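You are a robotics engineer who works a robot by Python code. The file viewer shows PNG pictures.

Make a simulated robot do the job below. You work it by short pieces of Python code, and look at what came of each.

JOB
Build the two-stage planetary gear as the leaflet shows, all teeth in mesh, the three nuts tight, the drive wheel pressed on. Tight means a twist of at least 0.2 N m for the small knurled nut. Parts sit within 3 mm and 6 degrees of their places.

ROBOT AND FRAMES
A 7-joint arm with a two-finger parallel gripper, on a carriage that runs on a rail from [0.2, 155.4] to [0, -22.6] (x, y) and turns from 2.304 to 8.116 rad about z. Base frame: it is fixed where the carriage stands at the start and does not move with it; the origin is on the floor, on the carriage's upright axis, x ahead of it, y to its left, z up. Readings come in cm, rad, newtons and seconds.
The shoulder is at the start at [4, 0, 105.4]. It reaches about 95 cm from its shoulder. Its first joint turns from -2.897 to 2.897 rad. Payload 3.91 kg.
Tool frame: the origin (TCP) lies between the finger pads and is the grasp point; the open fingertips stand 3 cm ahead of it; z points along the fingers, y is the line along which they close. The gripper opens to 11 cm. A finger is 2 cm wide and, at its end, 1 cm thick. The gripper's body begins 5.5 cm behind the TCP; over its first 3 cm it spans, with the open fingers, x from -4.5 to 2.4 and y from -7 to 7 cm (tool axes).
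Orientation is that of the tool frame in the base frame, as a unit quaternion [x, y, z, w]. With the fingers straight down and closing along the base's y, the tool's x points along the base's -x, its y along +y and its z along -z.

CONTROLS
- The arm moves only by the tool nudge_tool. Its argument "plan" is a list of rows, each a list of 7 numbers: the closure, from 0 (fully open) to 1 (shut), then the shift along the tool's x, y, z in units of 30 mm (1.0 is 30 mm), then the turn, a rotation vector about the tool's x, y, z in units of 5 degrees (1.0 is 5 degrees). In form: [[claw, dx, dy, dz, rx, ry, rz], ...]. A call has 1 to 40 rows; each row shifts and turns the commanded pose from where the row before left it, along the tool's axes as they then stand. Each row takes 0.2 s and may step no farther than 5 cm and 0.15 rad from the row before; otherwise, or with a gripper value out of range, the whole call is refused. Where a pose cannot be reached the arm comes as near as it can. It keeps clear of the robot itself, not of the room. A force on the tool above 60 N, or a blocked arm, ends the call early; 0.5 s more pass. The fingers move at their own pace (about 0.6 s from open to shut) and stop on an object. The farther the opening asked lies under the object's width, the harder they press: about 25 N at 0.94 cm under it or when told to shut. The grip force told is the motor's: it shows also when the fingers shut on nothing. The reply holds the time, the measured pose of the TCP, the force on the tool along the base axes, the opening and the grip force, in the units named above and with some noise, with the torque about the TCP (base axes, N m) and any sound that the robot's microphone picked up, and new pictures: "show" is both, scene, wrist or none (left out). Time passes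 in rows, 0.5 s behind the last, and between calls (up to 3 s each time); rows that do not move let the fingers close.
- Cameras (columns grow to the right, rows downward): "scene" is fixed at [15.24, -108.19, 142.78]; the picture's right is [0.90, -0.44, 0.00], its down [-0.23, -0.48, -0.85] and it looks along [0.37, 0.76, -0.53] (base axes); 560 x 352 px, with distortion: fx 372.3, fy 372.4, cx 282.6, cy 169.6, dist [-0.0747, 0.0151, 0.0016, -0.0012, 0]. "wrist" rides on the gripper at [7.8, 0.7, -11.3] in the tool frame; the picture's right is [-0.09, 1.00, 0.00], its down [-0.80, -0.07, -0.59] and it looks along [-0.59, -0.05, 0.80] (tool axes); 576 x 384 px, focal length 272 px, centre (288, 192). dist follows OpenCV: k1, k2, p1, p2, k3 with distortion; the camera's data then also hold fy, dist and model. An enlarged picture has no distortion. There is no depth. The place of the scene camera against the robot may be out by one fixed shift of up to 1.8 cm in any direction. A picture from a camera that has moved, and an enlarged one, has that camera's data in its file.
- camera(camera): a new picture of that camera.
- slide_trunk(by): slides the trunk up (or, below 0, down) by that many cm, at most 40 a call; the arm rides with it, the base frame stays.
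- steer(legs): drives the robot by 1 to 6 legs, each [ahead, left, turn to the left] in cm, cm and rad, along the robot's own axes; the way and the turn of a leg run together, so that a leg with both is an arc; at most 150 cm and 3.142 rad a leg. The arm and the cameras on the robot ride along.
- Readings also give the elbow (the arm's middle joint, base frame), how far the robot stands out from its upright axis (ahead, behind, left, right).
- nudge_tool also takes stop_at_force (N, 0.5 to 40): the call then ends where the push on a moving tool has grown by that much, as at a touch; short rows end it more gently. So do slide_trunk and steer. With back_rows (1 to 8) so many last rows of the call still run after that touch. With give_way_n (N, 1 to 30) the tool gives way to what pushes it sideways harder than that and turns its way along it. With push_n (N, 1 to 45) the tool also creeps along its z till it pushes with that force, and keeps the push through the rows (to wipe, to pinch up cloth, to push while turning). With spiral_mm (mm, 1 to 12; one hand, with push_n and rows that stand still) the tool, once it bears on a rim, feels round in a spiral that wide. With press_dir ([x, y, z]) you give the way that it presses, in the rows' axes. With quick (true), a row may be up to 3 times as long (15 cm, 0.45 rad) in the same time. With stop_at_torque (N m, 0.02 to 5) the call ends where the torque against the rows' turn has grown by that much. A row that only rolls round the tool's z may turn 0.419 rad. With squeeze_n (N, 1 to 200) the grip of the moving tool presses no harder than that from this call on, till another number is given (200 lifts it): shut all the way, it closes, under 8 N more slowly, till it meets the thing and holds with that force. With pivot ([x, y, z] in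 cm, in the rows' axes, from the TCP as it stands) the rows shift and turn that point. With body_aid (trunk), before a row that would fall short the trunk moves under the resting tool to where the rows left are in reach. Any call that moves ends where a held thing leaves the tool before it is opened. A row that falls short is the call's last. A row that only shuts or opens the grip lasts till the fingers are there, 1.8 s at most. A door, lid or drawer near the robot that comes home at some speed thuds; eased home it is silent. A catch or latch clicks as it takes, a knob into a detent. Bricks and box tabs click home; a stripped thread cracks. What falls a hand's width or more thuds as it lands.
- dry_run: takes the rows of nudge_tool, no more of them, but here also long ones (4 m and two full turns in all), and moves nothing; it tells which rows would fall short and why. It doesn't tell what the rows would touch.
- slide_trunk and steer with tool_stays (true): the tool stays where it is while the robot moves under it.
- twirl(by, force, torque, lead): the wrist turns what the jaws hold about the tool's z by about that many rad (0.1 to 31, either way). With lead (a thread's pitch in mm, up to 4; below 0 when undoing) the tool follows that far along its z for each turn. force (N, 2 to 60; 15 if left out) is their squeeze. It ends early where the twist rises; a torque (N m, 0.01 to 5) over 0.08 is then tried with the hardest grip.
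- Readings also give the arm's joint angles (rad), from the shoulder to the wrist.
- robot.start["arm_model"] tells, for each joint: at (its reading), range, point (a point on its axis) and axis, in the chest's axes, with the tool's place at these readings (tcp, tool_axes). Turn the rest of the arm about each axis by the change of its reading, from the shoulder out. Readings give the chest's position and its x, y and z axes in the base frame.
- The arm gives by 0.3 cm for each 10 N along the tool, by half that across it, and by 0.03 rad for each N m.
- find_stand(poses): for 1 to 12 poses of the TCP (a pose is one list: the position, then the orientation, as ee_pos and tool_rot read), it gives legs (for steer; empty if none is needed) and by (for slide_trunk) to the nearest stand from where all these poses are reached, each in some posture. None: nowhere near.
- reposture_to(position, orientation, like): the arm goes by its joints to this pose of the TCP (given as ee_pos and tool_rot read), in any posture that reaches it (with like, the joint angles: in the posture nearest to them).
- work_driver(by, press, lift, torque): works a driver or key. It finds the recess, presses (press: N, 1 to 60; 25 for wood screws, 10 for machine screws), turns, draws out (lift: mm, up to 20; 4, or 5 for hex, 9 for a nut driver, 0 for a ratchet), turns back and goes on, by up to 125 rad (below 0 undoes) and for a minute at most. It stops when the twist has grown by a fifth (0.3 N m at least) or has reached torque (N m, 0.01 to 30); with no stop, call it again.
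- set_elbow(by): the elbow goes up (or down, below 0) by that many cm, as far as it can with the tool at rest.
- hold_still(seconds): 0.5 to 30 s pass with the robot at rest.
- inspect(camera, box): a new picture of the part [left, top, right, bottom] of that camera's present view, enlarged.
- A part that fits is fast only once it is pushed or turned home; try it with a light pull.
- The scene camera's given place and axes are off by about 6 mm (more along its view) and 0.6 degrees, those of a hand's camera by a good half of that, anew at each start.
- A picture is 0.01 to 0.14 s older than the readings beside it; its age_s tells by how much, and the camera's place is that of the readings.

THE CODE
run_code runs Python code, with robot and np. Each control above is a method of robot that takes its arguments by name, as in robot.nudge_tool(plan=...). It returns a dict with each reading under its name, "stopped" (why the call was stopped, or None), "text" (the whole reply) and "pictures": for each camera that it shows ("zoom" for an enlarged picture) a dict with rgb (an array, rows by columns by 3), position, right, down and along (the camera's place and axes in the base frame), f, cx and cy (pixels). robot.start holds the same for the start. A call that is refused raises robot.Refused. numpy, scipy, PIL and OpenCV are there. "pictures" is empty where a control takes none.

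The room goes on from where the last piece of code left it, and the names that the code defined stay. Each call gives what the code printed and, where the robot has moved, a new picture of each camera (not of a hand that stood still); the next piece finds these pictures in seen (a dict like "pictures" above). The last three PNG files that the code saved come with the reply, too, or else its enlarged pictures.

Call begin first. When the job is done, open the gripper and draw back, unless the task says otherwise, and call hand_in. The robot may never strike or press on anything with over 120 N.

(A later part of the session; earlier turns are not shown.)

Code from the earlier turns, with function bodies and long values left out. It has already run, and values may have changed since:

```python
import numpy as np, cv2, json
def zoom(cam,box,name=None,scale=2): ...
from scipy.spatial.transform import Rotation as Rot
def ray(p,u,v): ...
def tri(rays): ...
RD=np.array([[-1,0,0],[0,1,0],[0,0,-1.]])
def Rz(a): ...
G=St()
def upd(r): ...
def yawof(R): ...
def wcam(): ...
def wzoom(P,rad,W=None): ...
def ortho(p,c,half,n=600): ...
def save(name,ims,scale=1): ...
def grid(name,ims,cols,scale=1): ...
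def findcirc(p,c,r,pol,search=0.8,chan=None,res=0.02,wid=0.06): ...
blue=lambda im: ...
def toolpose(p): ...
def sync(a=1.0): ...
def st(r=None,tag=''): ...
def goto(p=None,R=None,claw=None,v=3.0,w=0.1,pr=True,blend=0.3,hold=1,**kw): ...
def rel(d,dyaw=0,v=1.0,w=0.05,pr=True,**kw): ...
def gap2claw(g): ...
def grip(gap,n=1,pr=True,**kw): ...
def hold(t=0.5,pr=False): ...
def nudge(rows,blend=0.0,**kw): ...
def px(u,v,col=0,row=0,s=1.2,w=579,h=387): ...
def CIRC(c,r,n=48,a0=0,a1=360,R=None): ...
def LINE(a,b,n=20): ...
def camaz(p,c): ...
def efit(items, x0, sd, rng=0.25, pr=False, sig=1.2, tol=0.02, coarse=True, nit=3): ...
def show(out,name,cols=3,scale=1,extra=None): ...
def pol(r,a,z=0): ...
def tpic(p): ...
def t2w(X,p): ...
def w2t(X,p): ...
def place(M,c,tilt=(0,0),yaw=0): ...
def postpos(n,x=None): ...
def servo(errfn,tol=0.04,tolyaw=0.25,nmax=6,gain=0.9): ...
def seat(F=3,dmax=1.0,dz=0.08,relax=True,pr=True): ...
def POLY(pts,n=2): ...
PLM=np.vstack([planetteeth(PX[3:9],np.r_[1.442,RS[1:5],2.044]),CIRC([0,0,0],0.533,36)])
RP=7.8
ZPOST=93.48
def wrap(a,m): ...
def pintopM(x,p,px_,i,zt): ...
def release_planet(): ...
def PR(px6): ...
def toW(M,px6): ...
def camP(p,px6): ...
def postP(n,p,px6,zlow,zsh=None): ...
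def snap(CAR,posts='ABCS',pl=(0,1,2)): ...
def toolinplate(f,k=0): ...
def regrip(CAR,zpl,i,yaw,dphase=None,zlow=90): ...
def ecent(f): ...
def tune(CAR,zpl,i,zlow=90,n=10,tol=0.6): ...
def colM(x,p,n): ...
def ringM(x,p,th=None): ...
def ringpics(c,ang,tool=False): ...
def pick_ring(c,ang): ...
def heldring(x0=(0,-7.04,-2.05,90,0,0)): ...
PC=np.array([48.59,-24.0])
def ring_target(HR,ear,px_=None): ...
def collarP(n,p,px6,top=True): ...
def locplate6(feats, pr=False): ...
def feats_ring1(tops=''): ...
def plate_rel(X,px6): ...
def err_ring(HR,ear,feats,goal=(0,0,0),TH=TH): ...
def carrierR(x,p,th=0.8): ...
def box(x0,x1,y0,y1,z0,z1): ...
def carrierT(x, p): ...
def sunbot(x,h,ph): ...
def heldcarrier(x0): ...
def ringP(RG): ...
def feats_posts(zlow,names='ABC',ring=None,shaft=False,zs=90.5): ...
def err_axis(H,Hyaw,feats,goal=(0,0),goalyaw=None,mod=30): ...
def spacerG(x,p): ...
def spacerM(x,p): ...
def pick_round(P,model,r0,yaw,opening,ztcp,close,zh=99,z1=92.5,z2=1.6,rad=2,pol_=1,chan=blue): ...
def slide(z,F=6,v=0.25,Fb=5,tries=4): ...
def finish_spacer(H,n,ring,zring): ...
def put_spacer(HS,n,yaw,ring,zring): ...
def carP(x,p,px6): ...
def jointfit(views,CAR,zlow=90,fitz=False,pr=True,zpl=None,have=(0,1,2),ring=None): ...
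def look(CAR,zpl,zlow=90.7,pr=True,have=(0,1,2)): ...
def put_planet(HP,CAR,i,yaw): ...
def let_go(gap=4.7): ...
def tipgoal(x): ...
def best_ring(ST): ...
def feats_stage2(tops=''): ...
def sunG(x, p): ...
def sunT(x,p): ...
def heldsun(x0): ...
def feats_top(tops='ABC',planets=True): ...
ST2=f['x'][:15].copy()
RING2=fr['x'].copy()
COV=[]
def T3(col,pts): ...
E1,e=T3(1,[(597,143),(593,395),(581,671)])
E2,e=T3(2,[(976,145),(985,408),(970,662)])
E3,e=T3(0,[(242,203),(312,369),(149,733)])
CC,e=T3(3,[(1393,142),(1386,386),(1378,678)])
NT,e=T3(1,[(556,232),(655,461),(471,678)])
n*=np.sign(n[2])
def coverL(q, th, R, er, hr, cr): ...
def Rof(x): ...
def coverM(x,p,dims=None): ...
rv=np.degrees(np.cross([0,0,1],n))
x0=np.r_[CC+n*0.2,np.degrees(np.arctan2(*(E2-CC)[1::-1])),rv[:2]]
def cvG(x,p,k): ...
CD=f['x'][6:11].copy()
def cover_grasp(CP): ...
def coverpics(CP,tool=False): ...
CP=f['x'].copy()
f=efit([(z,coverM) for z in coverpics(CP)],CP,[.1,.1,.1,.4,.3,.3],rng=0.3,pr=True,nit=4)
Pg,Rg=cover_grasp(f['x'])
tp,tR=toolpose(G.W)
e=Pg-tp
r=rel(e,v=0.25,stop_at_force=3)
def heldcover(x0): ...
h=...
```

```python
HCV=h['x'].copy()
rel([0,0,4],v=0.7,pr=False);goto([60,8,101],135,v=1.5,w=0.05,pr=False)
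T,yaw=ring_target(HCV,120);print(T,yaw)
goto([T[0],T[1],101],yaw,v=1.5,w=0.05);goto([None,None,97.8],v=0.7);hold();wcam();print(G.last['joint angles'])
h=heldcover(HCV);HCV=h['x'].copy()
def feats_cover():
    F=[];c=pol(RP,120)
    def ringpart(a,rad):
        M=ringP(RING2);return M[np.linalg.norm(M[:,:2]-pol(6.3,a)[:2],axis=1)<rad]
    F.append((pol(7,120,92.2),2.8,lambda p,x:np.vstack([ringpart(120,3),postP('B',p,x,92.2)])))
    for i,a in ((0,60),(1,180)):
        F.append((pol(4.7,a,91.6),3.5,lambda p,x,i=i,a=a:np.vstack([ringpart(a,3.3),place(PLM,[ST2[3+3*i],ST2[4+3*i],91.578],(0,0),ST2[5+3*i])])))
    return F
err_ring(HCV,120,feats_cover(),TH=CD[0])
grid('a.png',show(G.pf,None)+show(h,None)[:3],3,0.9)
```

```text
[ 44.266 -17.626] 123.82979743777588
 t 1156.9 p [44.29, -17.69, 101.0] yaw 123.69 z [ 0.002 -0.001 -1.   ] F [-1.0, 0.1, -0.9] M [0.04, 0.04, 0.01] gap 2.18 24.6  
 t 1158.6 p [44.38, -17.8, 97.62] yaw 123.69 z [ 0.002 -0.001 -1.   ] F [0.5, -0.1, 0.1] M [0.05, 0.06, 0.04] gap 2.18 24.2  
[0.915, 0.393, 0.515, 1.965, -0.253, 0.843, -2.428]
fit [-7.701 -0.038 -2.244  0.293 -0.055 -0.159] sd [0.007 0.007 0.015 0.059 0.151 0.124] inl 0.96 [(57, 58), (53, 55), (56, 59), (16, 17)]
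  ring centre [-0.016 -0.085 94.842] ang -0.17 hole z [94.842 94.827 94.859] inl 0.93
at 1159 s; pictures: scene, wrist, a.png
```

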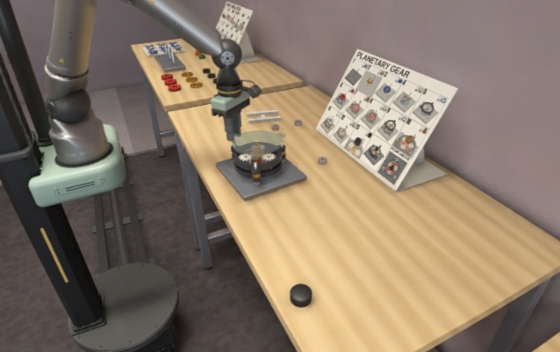

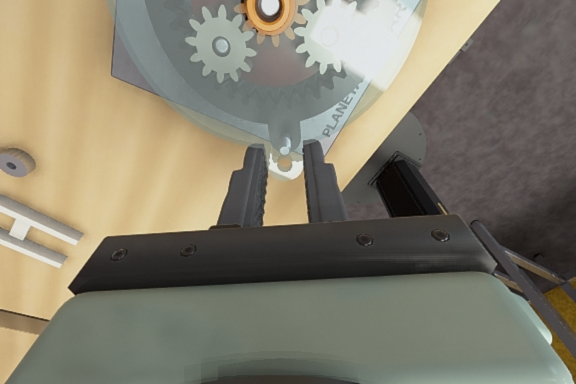

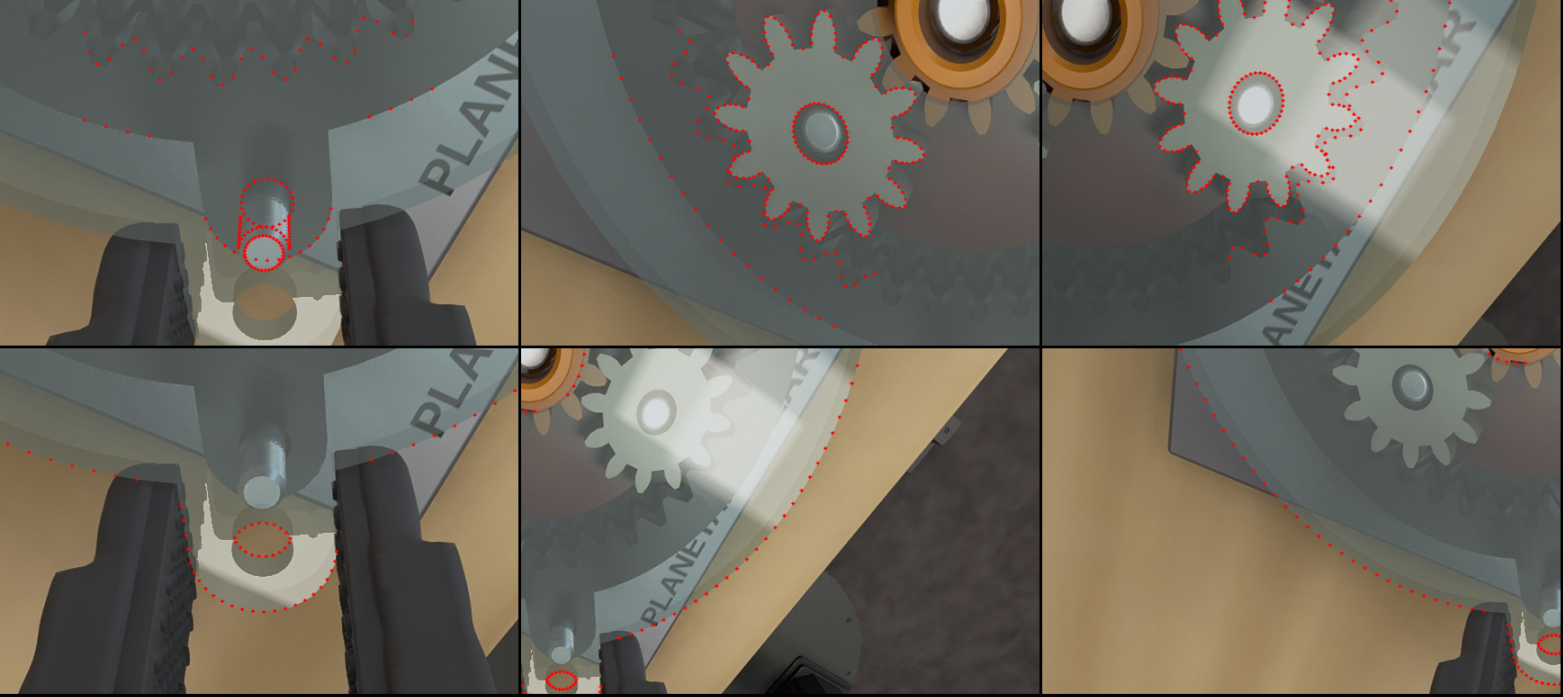

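```python
FC=feats_cover()
ok=servo(lambda:err_ring(HCV,120,FC,TH=CD[0]),tol=0.06,tolyaw=0.25,nmax=6,gain=0.75)
ok=ok and slide(ZPOST+0.3+2.82,2.5,0.1,Fb=1.5)
if ok:
    hold();wcam();h=heldcover(HCV);HCV=h['x'].copy()
    ok=servo(lambda:err_ring(HCV,120,FC,TH=CD[0]),tol=0.04,tolyaw=0.2,nmax=8,gain=0.7);print(ok)
if ok:
    hold(0.6,True);blocked=seat(0.6,0.9,0.08);print(blocked)
    hold();wcam();h=heldcover(HCV);err_ring(h['x'],120,FC,TH=CD[0])
zoom('scene',[215,125,308,183],'b.png')
```

```text
ring centre [-0.014 -0.087 94.848] ang -0.18 hole z [94.847 94.833 94.865] inl 0.92  err [-0.012  0.075] yaw 0.18
  ring centre [-0.057  0.051 94.812] ang -0.18 hole z [94.816 94.787 94.832] inl 0.92  err [ 0.04 -0.06] yaw 0.18
  ring centre [ 0.06  -0.007 94.826] ang 0.31 hole z [94.849 94.793 94.838] inl 0.91  err [-0.025  0.026] yaw -0.31
  ring centre [ 0.001 -0.038 94.779] ang -0.18 hole z [94.818 94.74  94.779] inl 0.93  err [-0.024  0.024] yaw 0.18
down: z 96.63 (aim 96.60) xy [ 44.13 -17.68] F [0.38, 0.22, -0.87] M [0.06, 0.04, 0.01] gap 2.18 
fit [-7.697 -0.037 -2.253  0.287 -0.049 -0.181] sd [0.007 0.007 0.015 0.058 0.148 0.124] inl 0.96 [(58, 58), (51, 55), (55, 59), (17, 17)]
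  ring centre [-0.032 -0.038 93.749] ang -0.20 hole z [93.788 93.712 93.746] inl 0.90  err [0.007 0.025] yaw 0.20
True
 t 1168.1 p [44.13, -17.68, 96.63] yaw 123.69 z [ 0.     0.004 -1.   ] F [-0.17, 0.31, -1.0] M [0.04, 0.07, 0.0] gap 2.18 24.9  
seat [(96.58, [-0.29, -0.02, -1.12]), (96.37, [-0.02, 0.25, -1.02]), (96.33, [0.06, -0.16, -1.02]), (96.25, [-0.09, 0.27, -1.04]), (96.22, [-0.09, 0.2, -0.52]), (96.12, [0.0, 0.37, -0.88]), (96.09, [0.49, 0.44, -1.23]), (96.04, [0.46, 0.3, -1.14]), (95.79, [-0.13, 0.07, -0.57]), (95.75, [-0.11, 0.04, -1.07]), (95.76, [-0.19, -0.15, -0.78]), (95.73, [-0.26, -0.25, -0.98])]
False
fit [-7.698 -0.037 -2.262  0.284 -0.067 -0.272] sd [0.007 0.007 0.016 0.06  0.153 0.138] inl 0.85 [(50, 58), (39, 54), (54, 59), (17, 17)]
  ring centre [-0.027 -0.029 92.803] ang -0.20 hole z [92.855 92.759 92.796] inl 0.90
at 1182 s; pictures: scene, wrist, b.png
```

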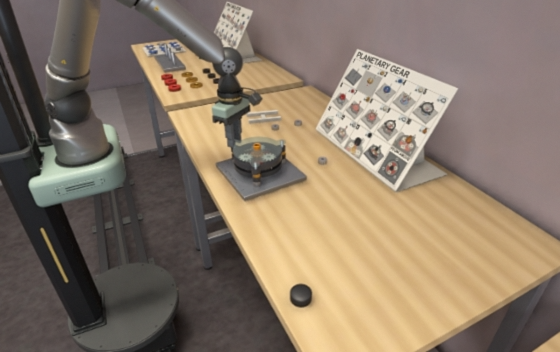

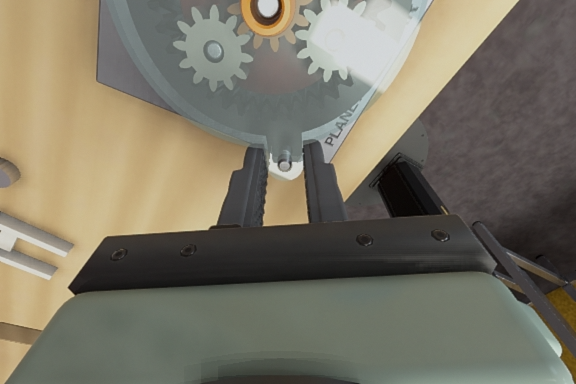

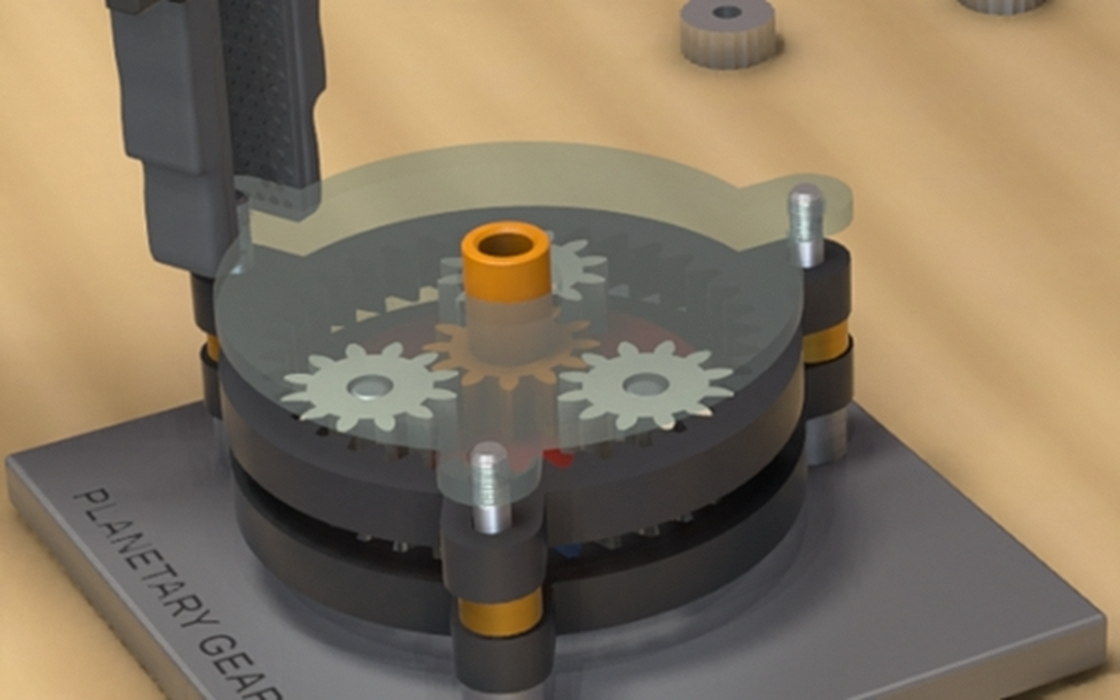

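```python
print(seat(1.0,1.4,0.1))
hold();wcam();err_ring(HCV,120,FC,TH=CD[0]);print()
grip(3.2,pr=False);hold(0.6,True);rel([0,0,2],v=0.5,pr=False);goto([None,None,100],v=2,blend=0,pr=False)
goto(np.r_[PC,100],64,claw=0,pr=False);goto(np.r_[PC-pol(0.5,4)[:2],100],4,pr=False);hold();wcam()
def feats_final():
    F=feats_top('ABC',True);return F
pf=locplate6(feats_final(),True);px6=pf['x']
zs=[wzoom([*PC,92],8.5)]+[wzoom(postpos(n)-[0,0,1],2.2) for n in 'AB']
fc=efit([(z,lambda x,p:toW(coverM(x,camP(p,px6))[:,:7],px6)) for z in zs],[0,0,92.22,0,0,0],[.04,.04,.12,.3,.4,.4],pr=True)
grid('a.png',zs,2,1.2);zoom('scene',[215,125,308,183],'b.png')
```

```text
seat [(95.48, [0.02, -0.05, -0.56]), (95.44, [-0.04, -0.24, -0.81]), (95.2, [-0.18, -0.22, -0.78]), (95.11, [0.02, -0.02, -1.17]), (95.19, [-0.07, 0.2, -0.91]), (95.15, [0.03, -0.21, -0.72]), (94.91, [0.23, -0.37, -0.89]), (94.88, [0.3, 0.7, 0.73]), (94.88, [-0.05, 0.31, 2.43])]
True
  ring centre [-0.051 -0.018 92.008] ang -0.15 hole z [92.04  91.98  92.003] inl 0.90
 t 1193.4 p [44.23, -17.6, 94.73] yaw 123.69 z [ 0.001  0.002 -1.   ] F [0.3, -0.02, -0.39] M [0.01, -0.01, 0.01] gap 3.15 0.1  
fit [ 48.67  -24.007   0.066   4.166   0.004   0.015] sd [0.002 0.001 0.005 0.017 0.054 0.04 ] inl 0.96 [(94, 111), (108, 111), (89, 103), (180, 180), (180, 180), (179, 180)]
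fit [-0.041 -0.    92.232  0.041  0.087 -0.015] sd [0.003 0.005 0.006 0.034 0.128 0.057] inl 0.73 [(185, 275), (45, 53), (49, 52)]
at 1203 s; pictures: scene, wrist, a.png, b.png
```

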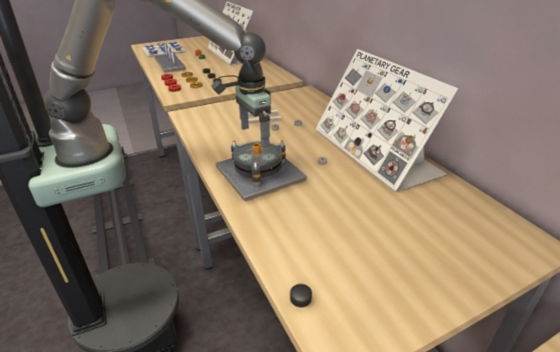

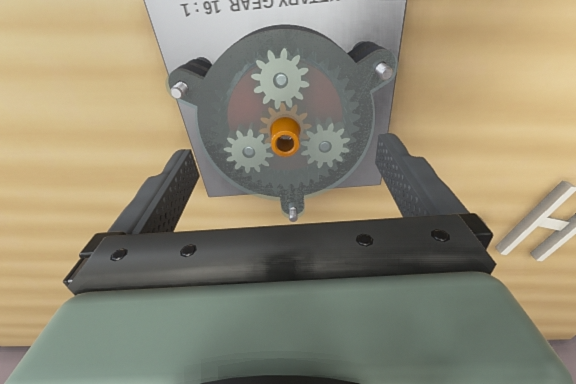

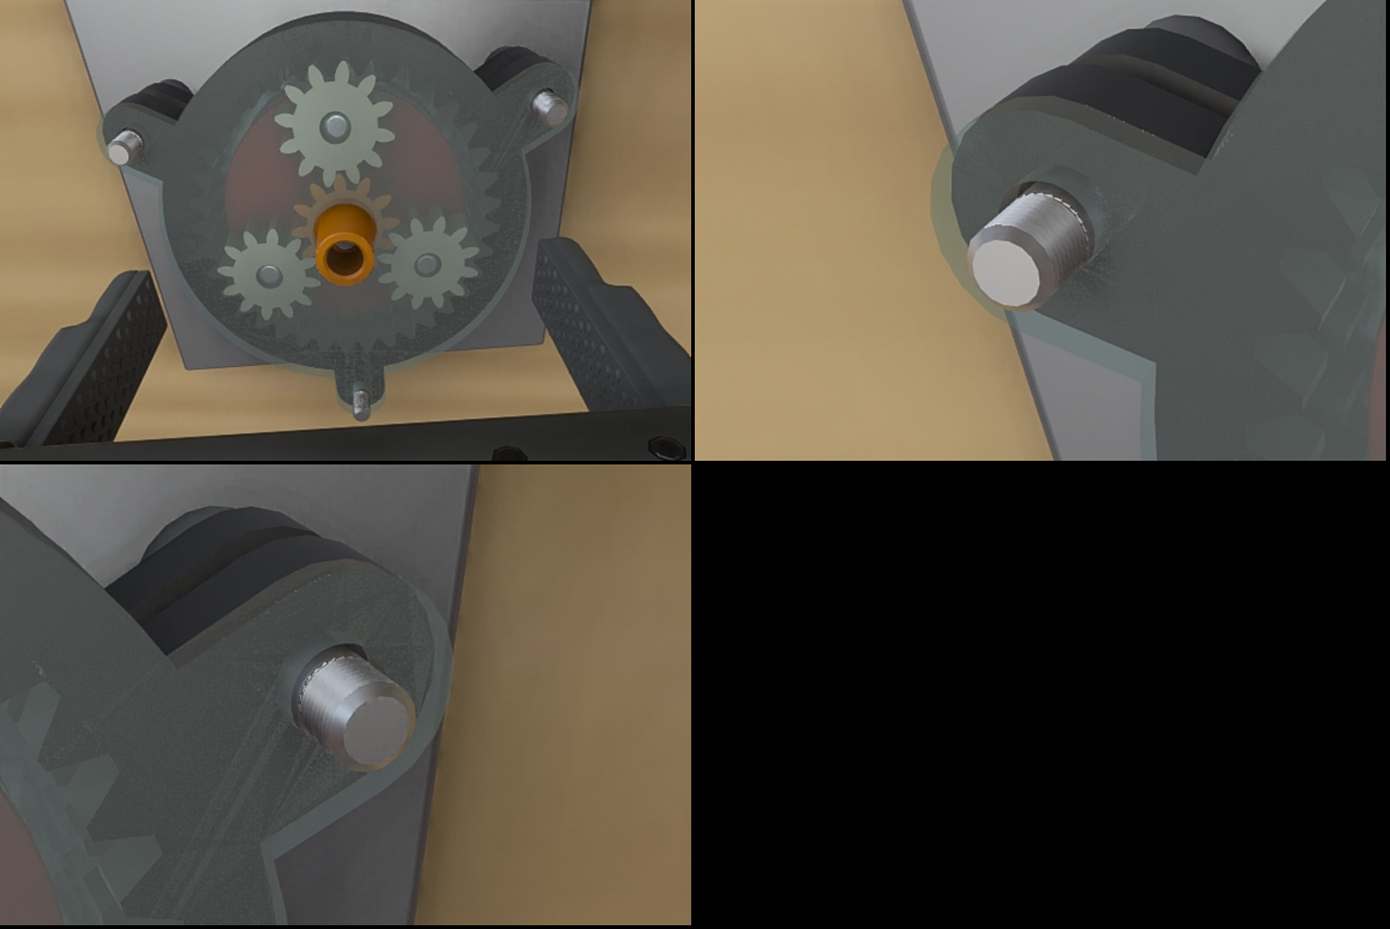

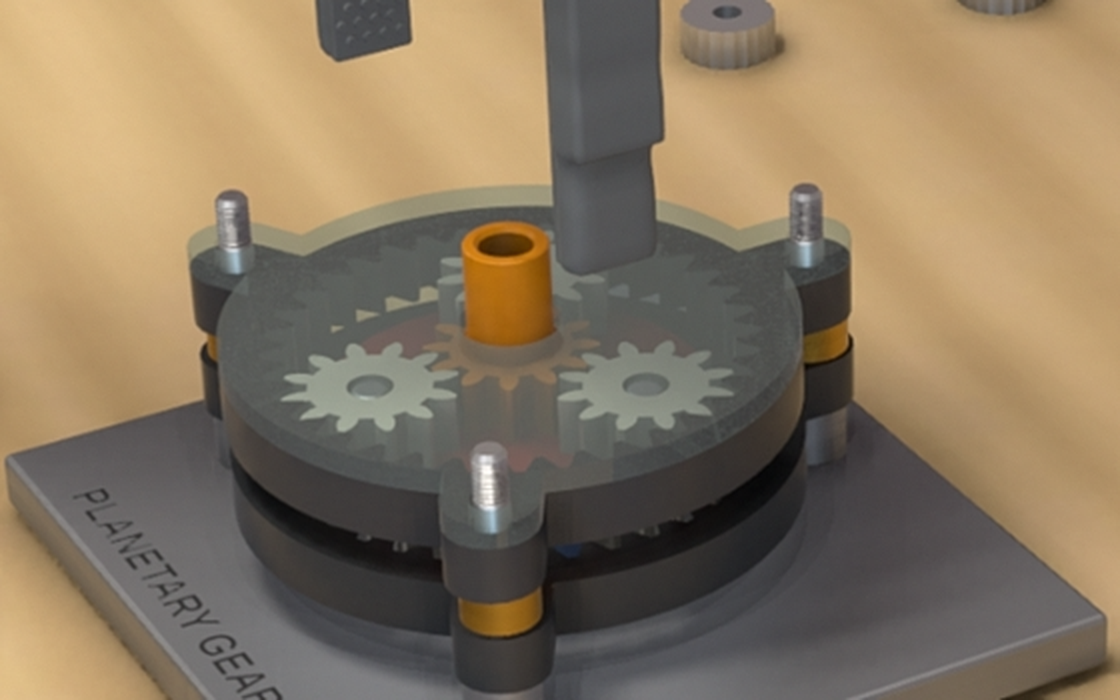

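```python
Pn=np.array([65.2,0.4,86.3])
goto([Pn[0],Pn[1],100],0,claw=gap2claw(4.6),pr=False);goto([None,None,92.5]);hold();wcam();z=wzoom(Pn,2.4)
def nutG(x,p):
    c=np.array(x[:3]);a=camaz(p,c)
    return np.vstack([CIRC(c,x[3],72),CIRC(c,x[4],32),CIRC(c-[0,0,x[5]],x[3],30,a-70,a+70)])
c=findcirc(z,Pn,0.42,1,0.8,lambda im:im.mean(2),wid=0.1)
f=efit([(z,nutG)],[c[0],c[1],86.3,1.45,0.42,1.3],[.05,.05,.02,.06,.03,.1],rng=0.3,pr=True,nit=4)
grid('a.png',[z]+show(f,None),2,1.3);save('b.png',ortho(z,f['x'][:3],2,700))
```

```text
t 1207.2 p [65.06, 0.42, 92.4] yaw -0.00 z [-0.004  0.    -1.   ] F [-0.5, -0.1, 0.2] M [0.02, -0.02, 0.0] gap 4.55 0.0  
fit [65.217  0.515 86.3    1.333  0.426  1.229] sd [0.01  0.004 0.02  0.004 0.004 0.03 ] inl 0.74 [(99, 134)]
at 1208 s; pictures: scene, wrist, a.png, b.png
```

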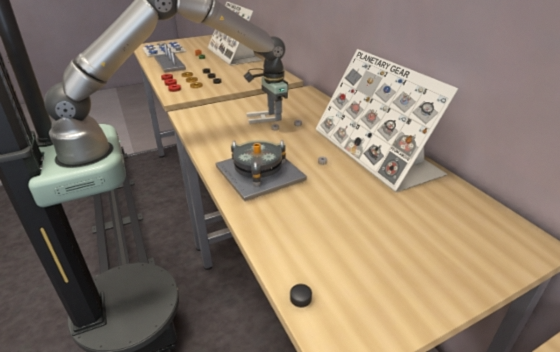

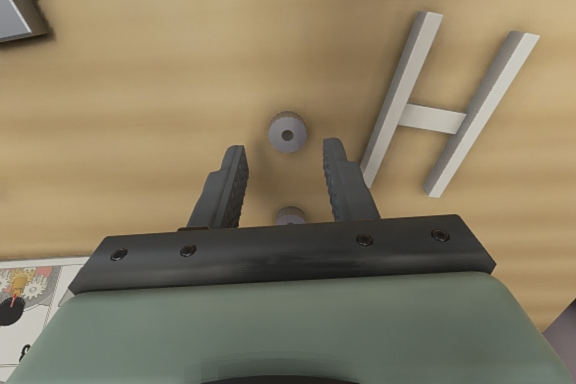

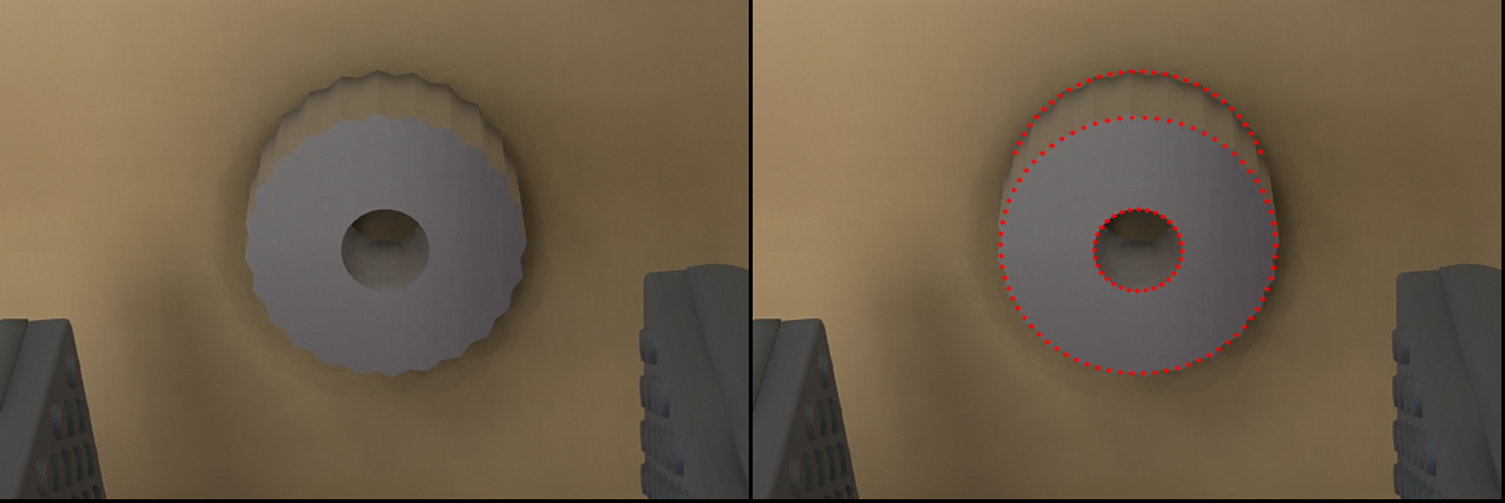

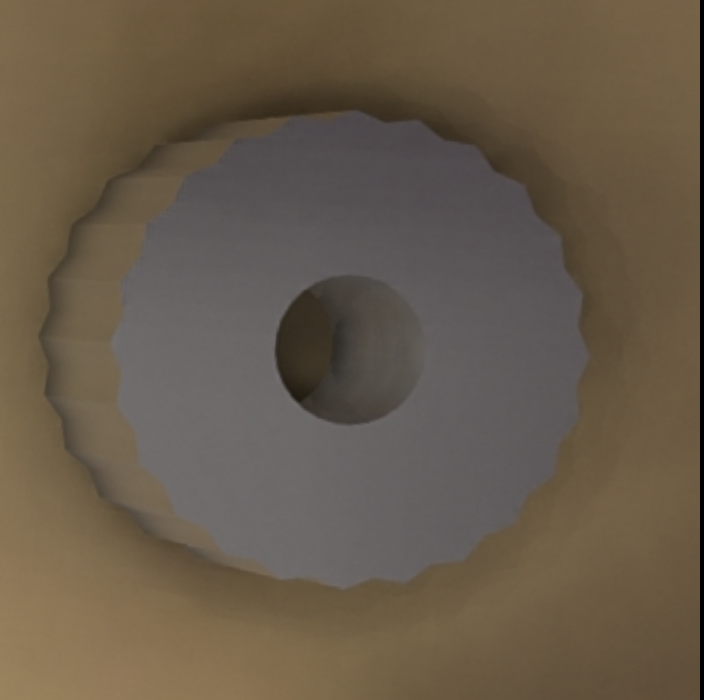

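```python
def star(r1,r0): 
    pts=[pol(r1 if k%2==0 else r0,7.5*k) for k in range(49)];return POLY(pts,2)
def nutS(x,p):
    return np.vstack([place(np.vstack([star(x[4],x[5]),CIRC([0,0,0],x[6],32)]),[x[0],x[1],86.22],(0,0),x[2]),(lambda M:M[np.abs(wrap(np.degrees(np.arctan2(M[:,1]-x[1],M[:,0]-x[0]))-camaz(p,x),360))<60] if False else M)(place(star(x[4],x[5])[32:64],[x[0],x[1],86.22-x[3]],(0,0),x[2]))])
g=efit([(z,nutS)],[65.25,0.515,-1,1.25,1.37,1.31,0.428],[.03,.03,2,.05,.02,.02,.01],rng=0.1,pr=True,nit=4);NX=g['x']
NUTM=np.vstack([star(NX[4],NX[5]),CIRC([0,0,0],NX[6],32)]);NH=NX[3]
def nutM(x,p): return place(NUTM,x,x[4:6] if len(x)>4 else (0,0),x[3])
def fitnut(P,tool=False,search=0.8,pr=True,z=None):
    z=z or wzoom(t2w(P,G.W) if tool else P,2.3);q=tpic(z) if tool else z
    c=findcirc(q,P,0.43,0,search,None,wid=0.08);c2=findcirc(q,P,1.33,0,search,blue,wid=0.1);best=None
    for cc in (c,c2):
        for ph in (-5,0,5):
            f=efit([(q,nutM)],[*cc,ph]+([0,0] if tool else []),[.05,.05,.06,2]+([.5,1] if tool else []),rng=0.15)
            if best is None or f['inl']>best['inl']: best=f
    if pr: print('nut',best['x'],'inl %.2f'%best['inl'])
    return best
def pick_nut(P,yaw,z1=92.5):
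    if np.linalg.norm(G.cp[:2]-P[:2])>1:
        goto([None,None,100],pr=False);goto([P[0],P[1],100 if P[0]<70 else 96],yaw,claw=gap2claw(4.4),pr=False)
    goto([P[0],P[1],z1],yaw,claw=gap2claw(4.4),pr=False);hold();wcam();f=fitnut(P,search=1.2)
    if f['inl']<0.6: return f,None
    x=f['x'];goto([x[0],x[1],89.6],v=1.5,pr=False);hold();wcam();f=fitnut(np.r_[x[:2],86.22],search=0.4)
    e=(f['x'][:3]-toolpose(G.W)[0])[:2]
    if f['inl']<0.6 or np.linalg.norm(e)>0.5: return f,None
    r=goto([G.cp[0]+e[0],G.cp[1]+e[1],88.25],v=0.35,blend=0,stop_at_force=5,pr=False)
    if r['stopped']: st(r);return f,None
    for k in range(5):
        hold();wcam();f=fitnut(np.r_[f['x'][:2],86.22],search=0.3,pr=False);e=w2t(f['x'][:3],G.W);print('  in jaws',e)
        if abs(e[0])<0.04 and abs(e[1])<0.1: break
        rel((G.R@RD.T@e)*[0.8,0.8,0],pr=False)
    grip(1.4,pr=False);hold(0.5,True);rel([0,0,3],pr=False);hold();wcam()
    return f,fitnut(np.array([0,0,e[2]]),True,0.3)
def start_nut(HN,n,yaw,tops='ABC'):
    c=pol(RP,120*'CBA'.index(n));T=postpos(n);H=place(np.array([[0,0,-NH,1,0,0.]]),HN,HN[4:6],0)[0,:3]
    goto([None,None,100.5] if G.cp[0]<70 else [66,None,100.5],pr=False);goto([T[0],T[1],100.5],yaw,pr=False);goto([None,None,ZPOST+0.35-H[2]],v=1,pr=False)
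    F_=feats_top(tops.replace(n,''))
    if not servo(lambda:err_axis(H,0,F_,goal=c),tol=0.04,nmax=8,gain=0.7): return None
    return H,F_
f,h=pick_nut(np.array([65.25,0.515,86.22]),0)
ims=show(h or f,None)
if h:
    HN=h['x'];res=start_nut(HN,'B',120)
    if res:
        H,F_=res;ims+=show(G.pf,None)
        seat(3,1.0,0.07);wcam();err_axis(H,0,F_);ims.append(wzoom(G.p-[0,0,2.3],2.5))
grid('a.png',ims,3,0.9)
```

```text
fit [65.254  0.513 -1.603  1.194  1.379  1.32   0.428] sd [0.003 0.003 0.307 0.019 0.005 0.005 0.004] inl 0.97 [(156, 160)]
nut [65.311  0.313 86.369 -1.687] inl 0.97
nut [65.168  0.498 86.289 -1.312] inl 0.97
  in jaws [ 0.049  0.03  -2.094]
  in jaws [-0.002 -0.056 -2.082]
 t 1215.1 p [65.18, 0.45, 88.26] yaw -0.00 z [-0.004  0.    -1.   ] F [-0.04, 0.08, 0.24] M [-0.03, -0.02, -0.01] gap 2.58 25.0  
nut [ 0.007  0.01  -2.099 -0.824  0.087 -0.223] inl 0.95
  at [-3.87   6.724 93.783] ang 115.65 inl 0.97  err [-0.032  0.029] yaw 0.00
  at [-3.869  6.724 93.786] ang 115.64 inl 0.97  err [-0.034  0.028] yaw 0.00
  at [-3.948  6.773 93.783] ang 115.66 inl 0.97  err [ 0.049 -0.014] yaw 0.00
  at [-3.957  6.781 93.86 ] ang 115.66 inl 0.97  err [ 0.059 -0.022] yaw 0.00
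  at [-3.864  6.721 93.848] ang 115.65 inl 0.97  err [-0.038  0.031] yaw 0.00
  at [-3.864  6.722 93.849] ang 115.65 inl 0.95  err [-0.038  0.031] yaw 0.00
  at [-3.865  6.72  93.85 ] ang 115.65 inl 0.95  err [-0.038  0.032] yaw 0.00
  at [-3.948  6.77  93.837] ang 115.64 inl 0.96  err [ 0.049 -0.011] yaw 0.00
seat [(97.13, [0.26, 0.01, -0.63]), (97.01, [0.13, -0.31, -0.53]), (96.93, [0.07, -0.66, 0.16]), (96.89, [0.64, -1.25, 1.99]), (96.89, [0.88, -1.02, 2.03]), (96.61, [0.98, -0.93, -0.28]), (96.61, [1.5, -2.98, -0.64]), (96.53, [0.06, -2.48, 0.29]), (96.53, [0.11, -2.48, 0.13]), (96.38, [0.34, -0.84, -0.28]), (96.29, [2.22, -2.22, -1.03]), (96.29, [2.16, -2.06, -1.47]), (96.29, [2.26, -1.36, -0.52]), (96.28, [-0.24, -0.07, 2.81]), (96.28, [-0.52, -0.42, 4.68])]
  at [-3.871  6.665 92.961] ang 115.64 inl 0.95
at 1249 s; pictures: scene, wrist, a.png
```

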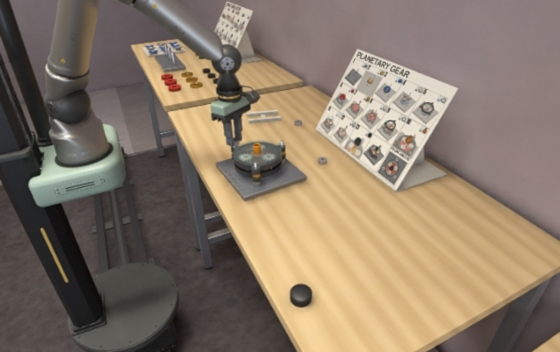

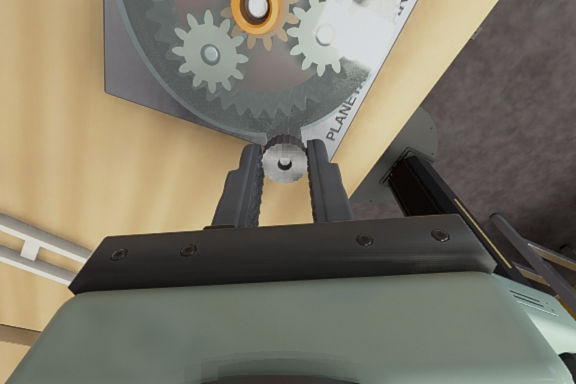

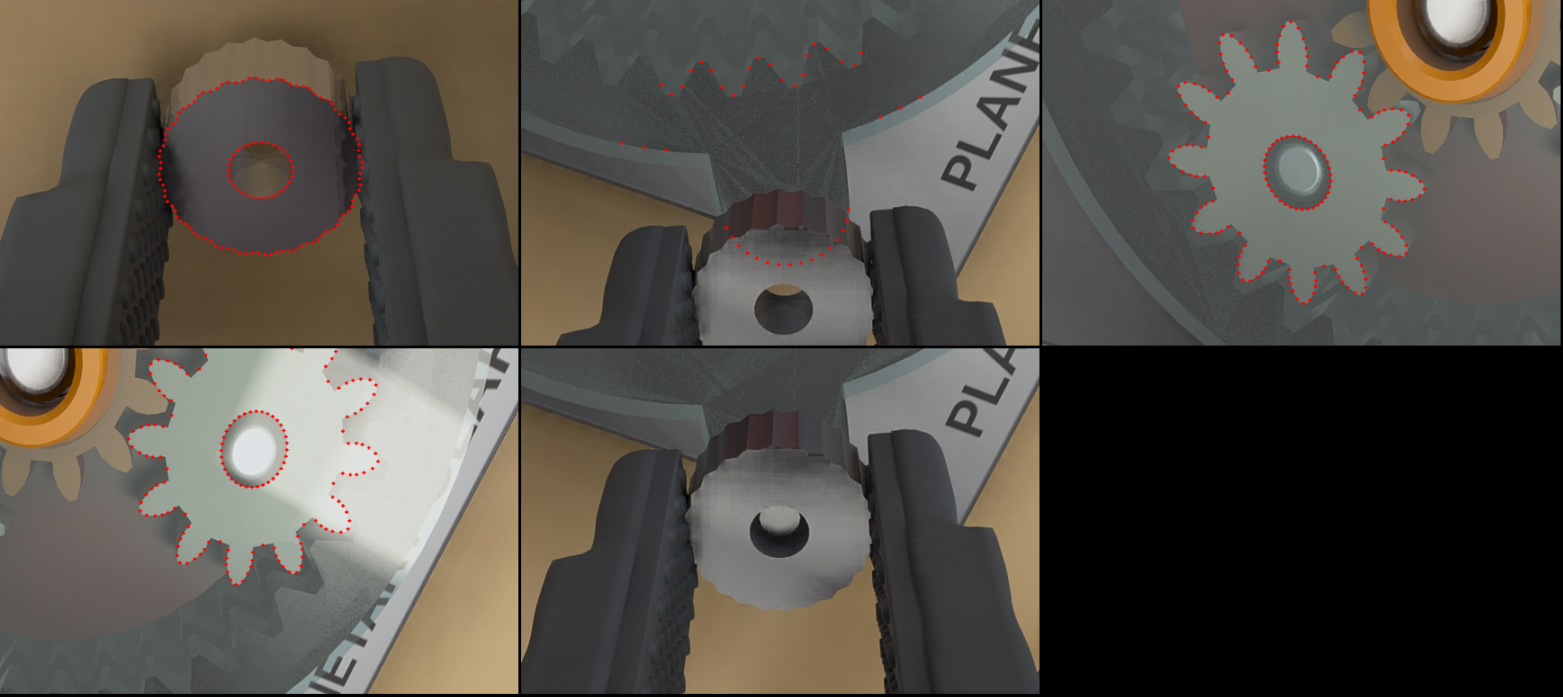

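```python
def turn_push(ang,push=4,tq=0.2,dr=0.25):
    n=int(np.ceil(abs(ang)/dr));rows=[[G.claw,0,0,0,0,0,np.degrees(ang/n)/5]]*n
    r=nudge(rows,push_n=push,stop_at_torque=tq);st(r);return r
def nutz(F_,pr=True):
    hold();wcam();h=fitnut(np.array([0,0,G.nz]),True,0.3,pr=False);G.nz=h['x'][2]
    f=locplate6(F_);c=plate_rel(t2w(h['x'][:3],G.W),f['x'])
    if pr: print('nut in hand',h['x'],'%.2f'%h['inl'],'top in plate frame',c,'bottom over cover %.3f'%(c[2]-NH-92.23),'plate inl %.2f'%f['inl'],'F',G.last['mean force'],'M',G.last['moment'])
    return c
G.nz=HN[2];nutz(F_)
print(G.last['text'])
for k in range(3):
    r=turn_push(1.57)
    nutz(F_)
    if r['stopped']:break
print(r['text'])
```

```text
nut in hand [-0.042  0.012 -2.099 -1.226  0.039 -0.19 ] 0.95 top in plate frame [-3.858  6.623 94.155] bottom over cover 0.731 plate inl 0.95 F [-0.43, -0.16, 4.87] M [-0.02, -0.03, 0.02]
t: 1249.6
ee_pos: [44.32, -17.71, 96.28]
tool_rot: [0.865, -0.501, 0.003, 0.0]
ft_force: [-0.9, 0.2, 4.4]
mean force: [-0.43, -0.16, 4.87]
moment: [-0.02, -0.03, 0.02]
finger_gap: 2.58
gripper_force: 25.0
joint angles: [0.881, 0.408, 0.476, 1.983, -0.257, 0.799, -2.358]
elbow: [16.72, -9.07, 138.97]
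trunk travel left (down, up): [-50.0, 9.0]
robot x, y, heading: [0.13, 3.64, -0.005]
stands out: [50.4, 20.9, 172.5, 47.6]
chest position: [0.03, 3.97, 105.56]
chest axes: [[1.0, -0.0063, 0.0002], [0.0063, 1.0, -0.0001], [-0.0002, 0.0001, 1.0]]
 t 1251.5 p [44.13, -17.61, 96.28] yaw 29.66 z [ 0.006 -0.    -1.   ] F [-2.4, 0.5, 3.5] M [-0.04, -0.02, 0.04] gap 2.58 24.8  
nut in hand [-0.032  0.011 -2.108  1.3    0.131  0.273] 0.97 top in plate frame [-4.028  6.706 94.117] bottom over cover 0.693 plate inl 0.84 F [-3.09, 1.19, 2.92] M [0.02, 0.04, 0.03]
 t 1253.8 p [44.09, -17.43, 96.11] yaw -59.90 z [ 0.004  0.002 -1.   ] F [-1.5, 2.8, 2.0] M [0.08, 0.04, 0.05] gap 2.58 25.2  
nut in hand [-0.036  0.014 -2.098 -0.515 -0.025  0.163] 0.97 top in plate frame [-3.955  6.894 94.1  ] bottom over cover 0.676 plate inl 0.44 F [-1.14, 2.87, 3.1] M [0.08, 0.0, 0.02]
 t 1256.1 p [44.35, -17.58, 96.24] yaw -149.73 z [ 0.008  0.002 -1.   ] F [1.9, 2.5, 2.7] M [0.04, -0.01, 0.05] gap 2.58 24.8  
nut in hand [-0.017  0.012 -2.136 -0.804 -0.134 -0.528] 0.98 top in plate frame [-3.796  6.794 94.015] bottom over cover 0.591 plate inl 0.91 F [1.61, 2.87, 2.23] M [0.07, 0.01, 0.04]
t: 1256.1
ee_pos: [44.35, -17.58, 96.24]
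tool_rot: [0.965, 0.261, 0.004, 0.0]
ft_force: [1.9, 2.5, 2.7]
moment: [0.04, -0.01, 0.05]
finger_gap: 2.58
gripper_force: 24.8
joint angles: [0.028, 0.424, -0.553, 1.984, 0.312, 0.81, 1.848]
elbow: [22.43, 1.51, 138.71]
joints allow a turn about the tool's z of: [1.745, -6.109]
trunk travel left (down, up): [-50.0, 9.0]
robot x, y, heading: [0.13, 3.64, -0.005]
stands out: [53.9, 20.9, 172.5, 47.6]
chest position: [0.05, 3.99, 105.56]
chest axes: [[1.0, -0.0062, 0.0], [0.0062, 1.0, -0.0002], [0.0, 0.0002, 1.0]]
at 1257 s; pictures: scene, wrist, 2692_zoom.png, 2693_zoom.png, 2694_zoom.png
```

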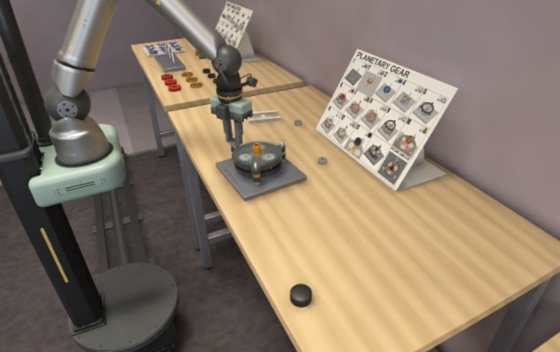

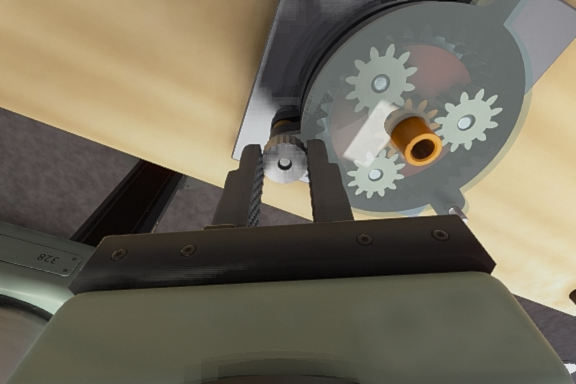

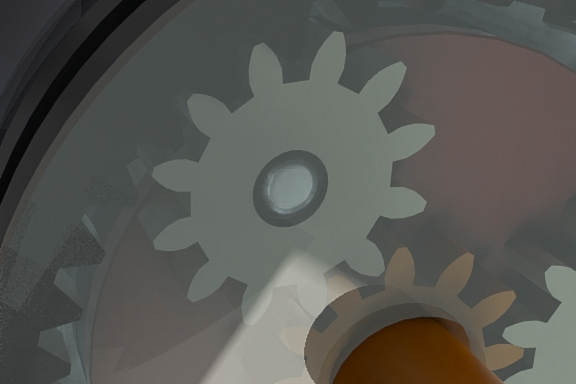

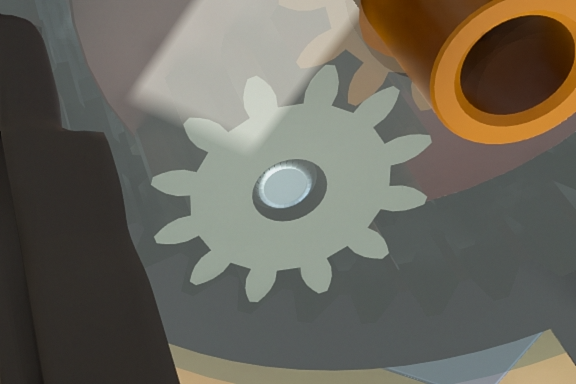

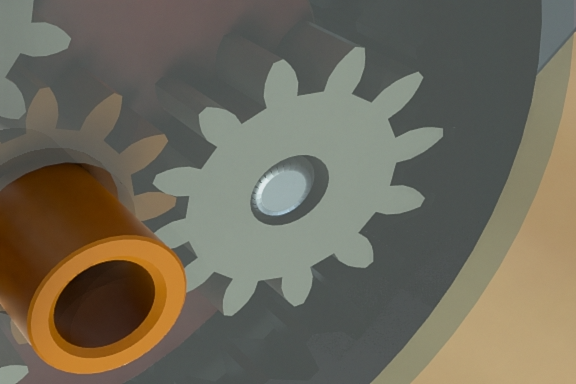

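```python
grip(3.6,pr=False);hold(0.5,True)
rel([0,0,0],90,w=0.14,pr=False);rel([0,0,0],93.8,w=0.14)
F_=feats_top('AC')
c=nutz(F_)
z=wzoom(G.p-[0,0,2.3],2.5);save('a.png',z,1.5);zoom('scene',[215,125,308,183],'b.png')
```

```text
t 1258.5 p [44.35, -17.58, 96.24] yaw -149.87 z [ 0.005  0.003 -1.   ] F [0.11, 0.04, -0.06] M [-0.03, 0.01, 0.02] gap 3.6 0.1  
 t 1264.7 p [44.37, -17.44, 95.98] yaw 34.08 z [-0.015 -0.007 -1.   ] F [-0.6, 0.2, -0.2] M [0.01, 0.02, 0.0] gap 3.6 0.0  
nut in hand [-0.063 -0.013 -2.029 -4.397 -0.085 -1.508] 1.00 top in plate frame [-3.975  6.719 93.965] bottom over cover 0.542 plate inl 0.84 F [0.14, 0.13, -0.22] M [-0.02, 0.01, 0.04]
at 1265 s; pictures: scene, wrist, a.png, b.png
```

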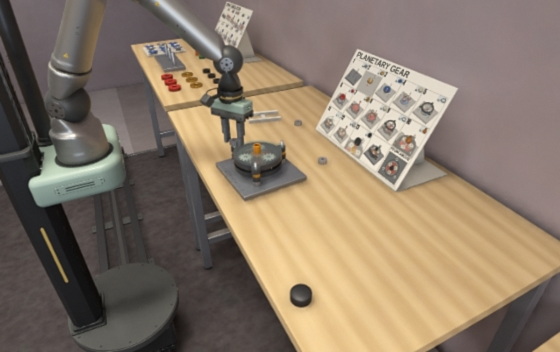

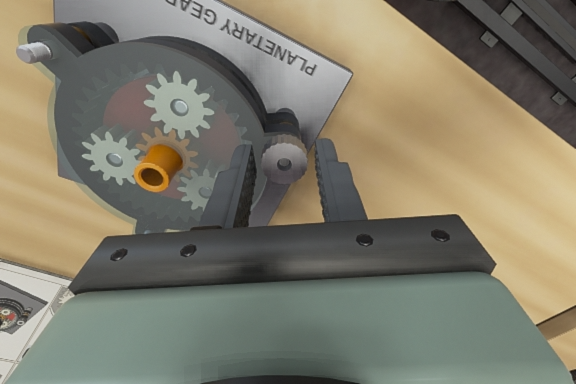

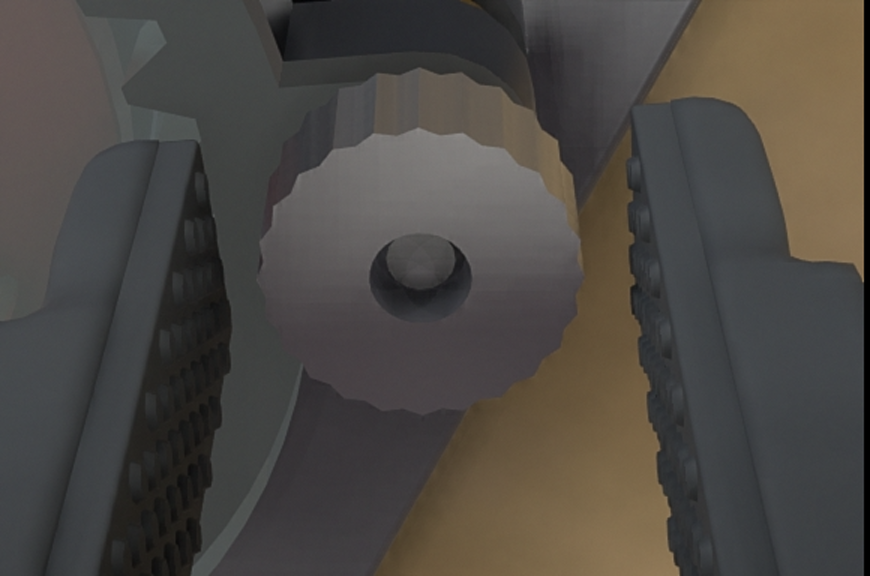

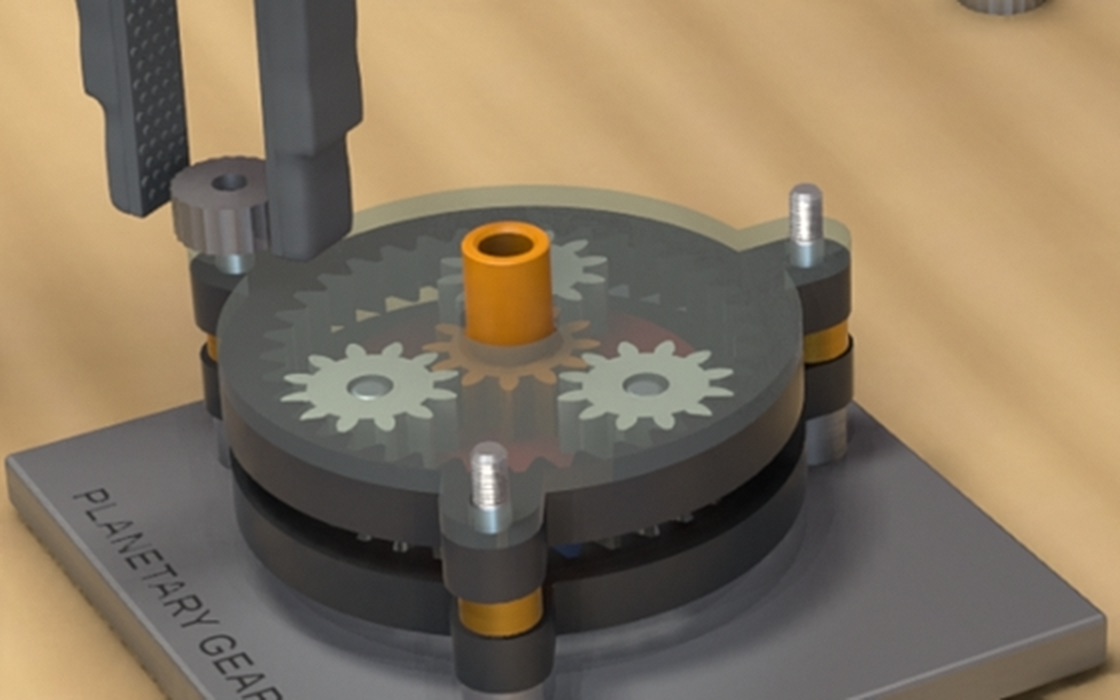

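```python
NUTM[:,:2]*=1.012;NH=1.21
def centre_on_nut(n,yaw,F_,dz=2.05,zguess=None):
    c=pol(RP,120*'CBA'.index(n))
    goto(None,yaw,pr=False,blend=0.3)
    for k in range(6):
        hold();wcam();f=locplate6(F_);px6=f['x'];tq=plate_rel(toolpose(G.W)[0],px6)
        if k==0:
            z=wzoom(G.p+G.R[:,2]*2.2,2.4);h=fitnut(np.array([0,0,G.nz if zguess is None else zguess-tq[2]]),True,0.4,pr=False,z=z)
            g=efit([(z,lambda x,p:toW(place(NUTM,[c[0],c[1],x[0]],(0,0),x[1]),px6))],[tq[2]+h['x'][2],h['x'][3]+yawof(toolpose(G.W)[1])-px6[3]],[.15,2],rng=0.15)
            ztop=g['x'][0];print('nut top %.3f (free fit %.3f) bottom over cover %.3f inl %.2f'%(ztop,tq[2]+h['x'][2],ztop-NH-92.23,g['inl']))
        e=Rz(px6[3])@(np.r_[c[:2],ztop+dz]-tq);print('  tool off',e,'inl %.2f'%f['inl'])
        if np.linalg.norm(e[:2])<0.055 and abs(e[2])<0.1: break
        rel(e*[0.75,0.75,0.9],pr=False)
    G.nz=-dz;return ztop
ztop=centre_on_nut('B',34,F_)
r=upd(robot.twirl(by=12.5,force=15,torque=0.3,lead=1.25));sync();print(r['text'])
G.claw=gap2claw(r['finger_gap'])
```

```text
nut top 93.829 (free fit 93.923) bottom over cover 0.389 inl 1.00
  tool off [-0.004 -0.006 -0.106] inl 0.84
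  tool off [ 0.041  0.084 -0.001] inl 0.83
  tool off [-0.006 -0.009  0.004] inl 0.85
t: 1305.2
ee_pos: [44.21, -17.48, 95.73]
tool_rot: [0.947, 0.32, -0.008, -0.002]
ft_force: [-1.1, 0.5, 0.4]
mean force: [0.02, 0.09, 0.04]
moment: [0.0, -0.01, -0.04]
finger_gap: 4.14
gripper_force: 0.1
joint angles: [-0.08, 0.476, -0.688, 1.976, 0.393, 0.84, 1.66]
elbow: [24.11, 3.07, 137.78]
trunk travel left (down, up): [-50.0, 9.0]
robot x, y, heading: [0.13, 3.64, -0.005]
stands out: [53.8, 20.9, 172.5, 47.6]
chest position: [0.05, 3.96, 105.56]
chest axes: [[1.0, -0.0063, 0.0], [0.0063, 1.0, 0.0], [0.0, 0.0, 1.0]]
fingers rolled: 12.497
strokes: 5
at 1305 s; pictures: scene, wrist, 2733_zoom.png, 2734_zoom.png, 2735_zoom.png
```

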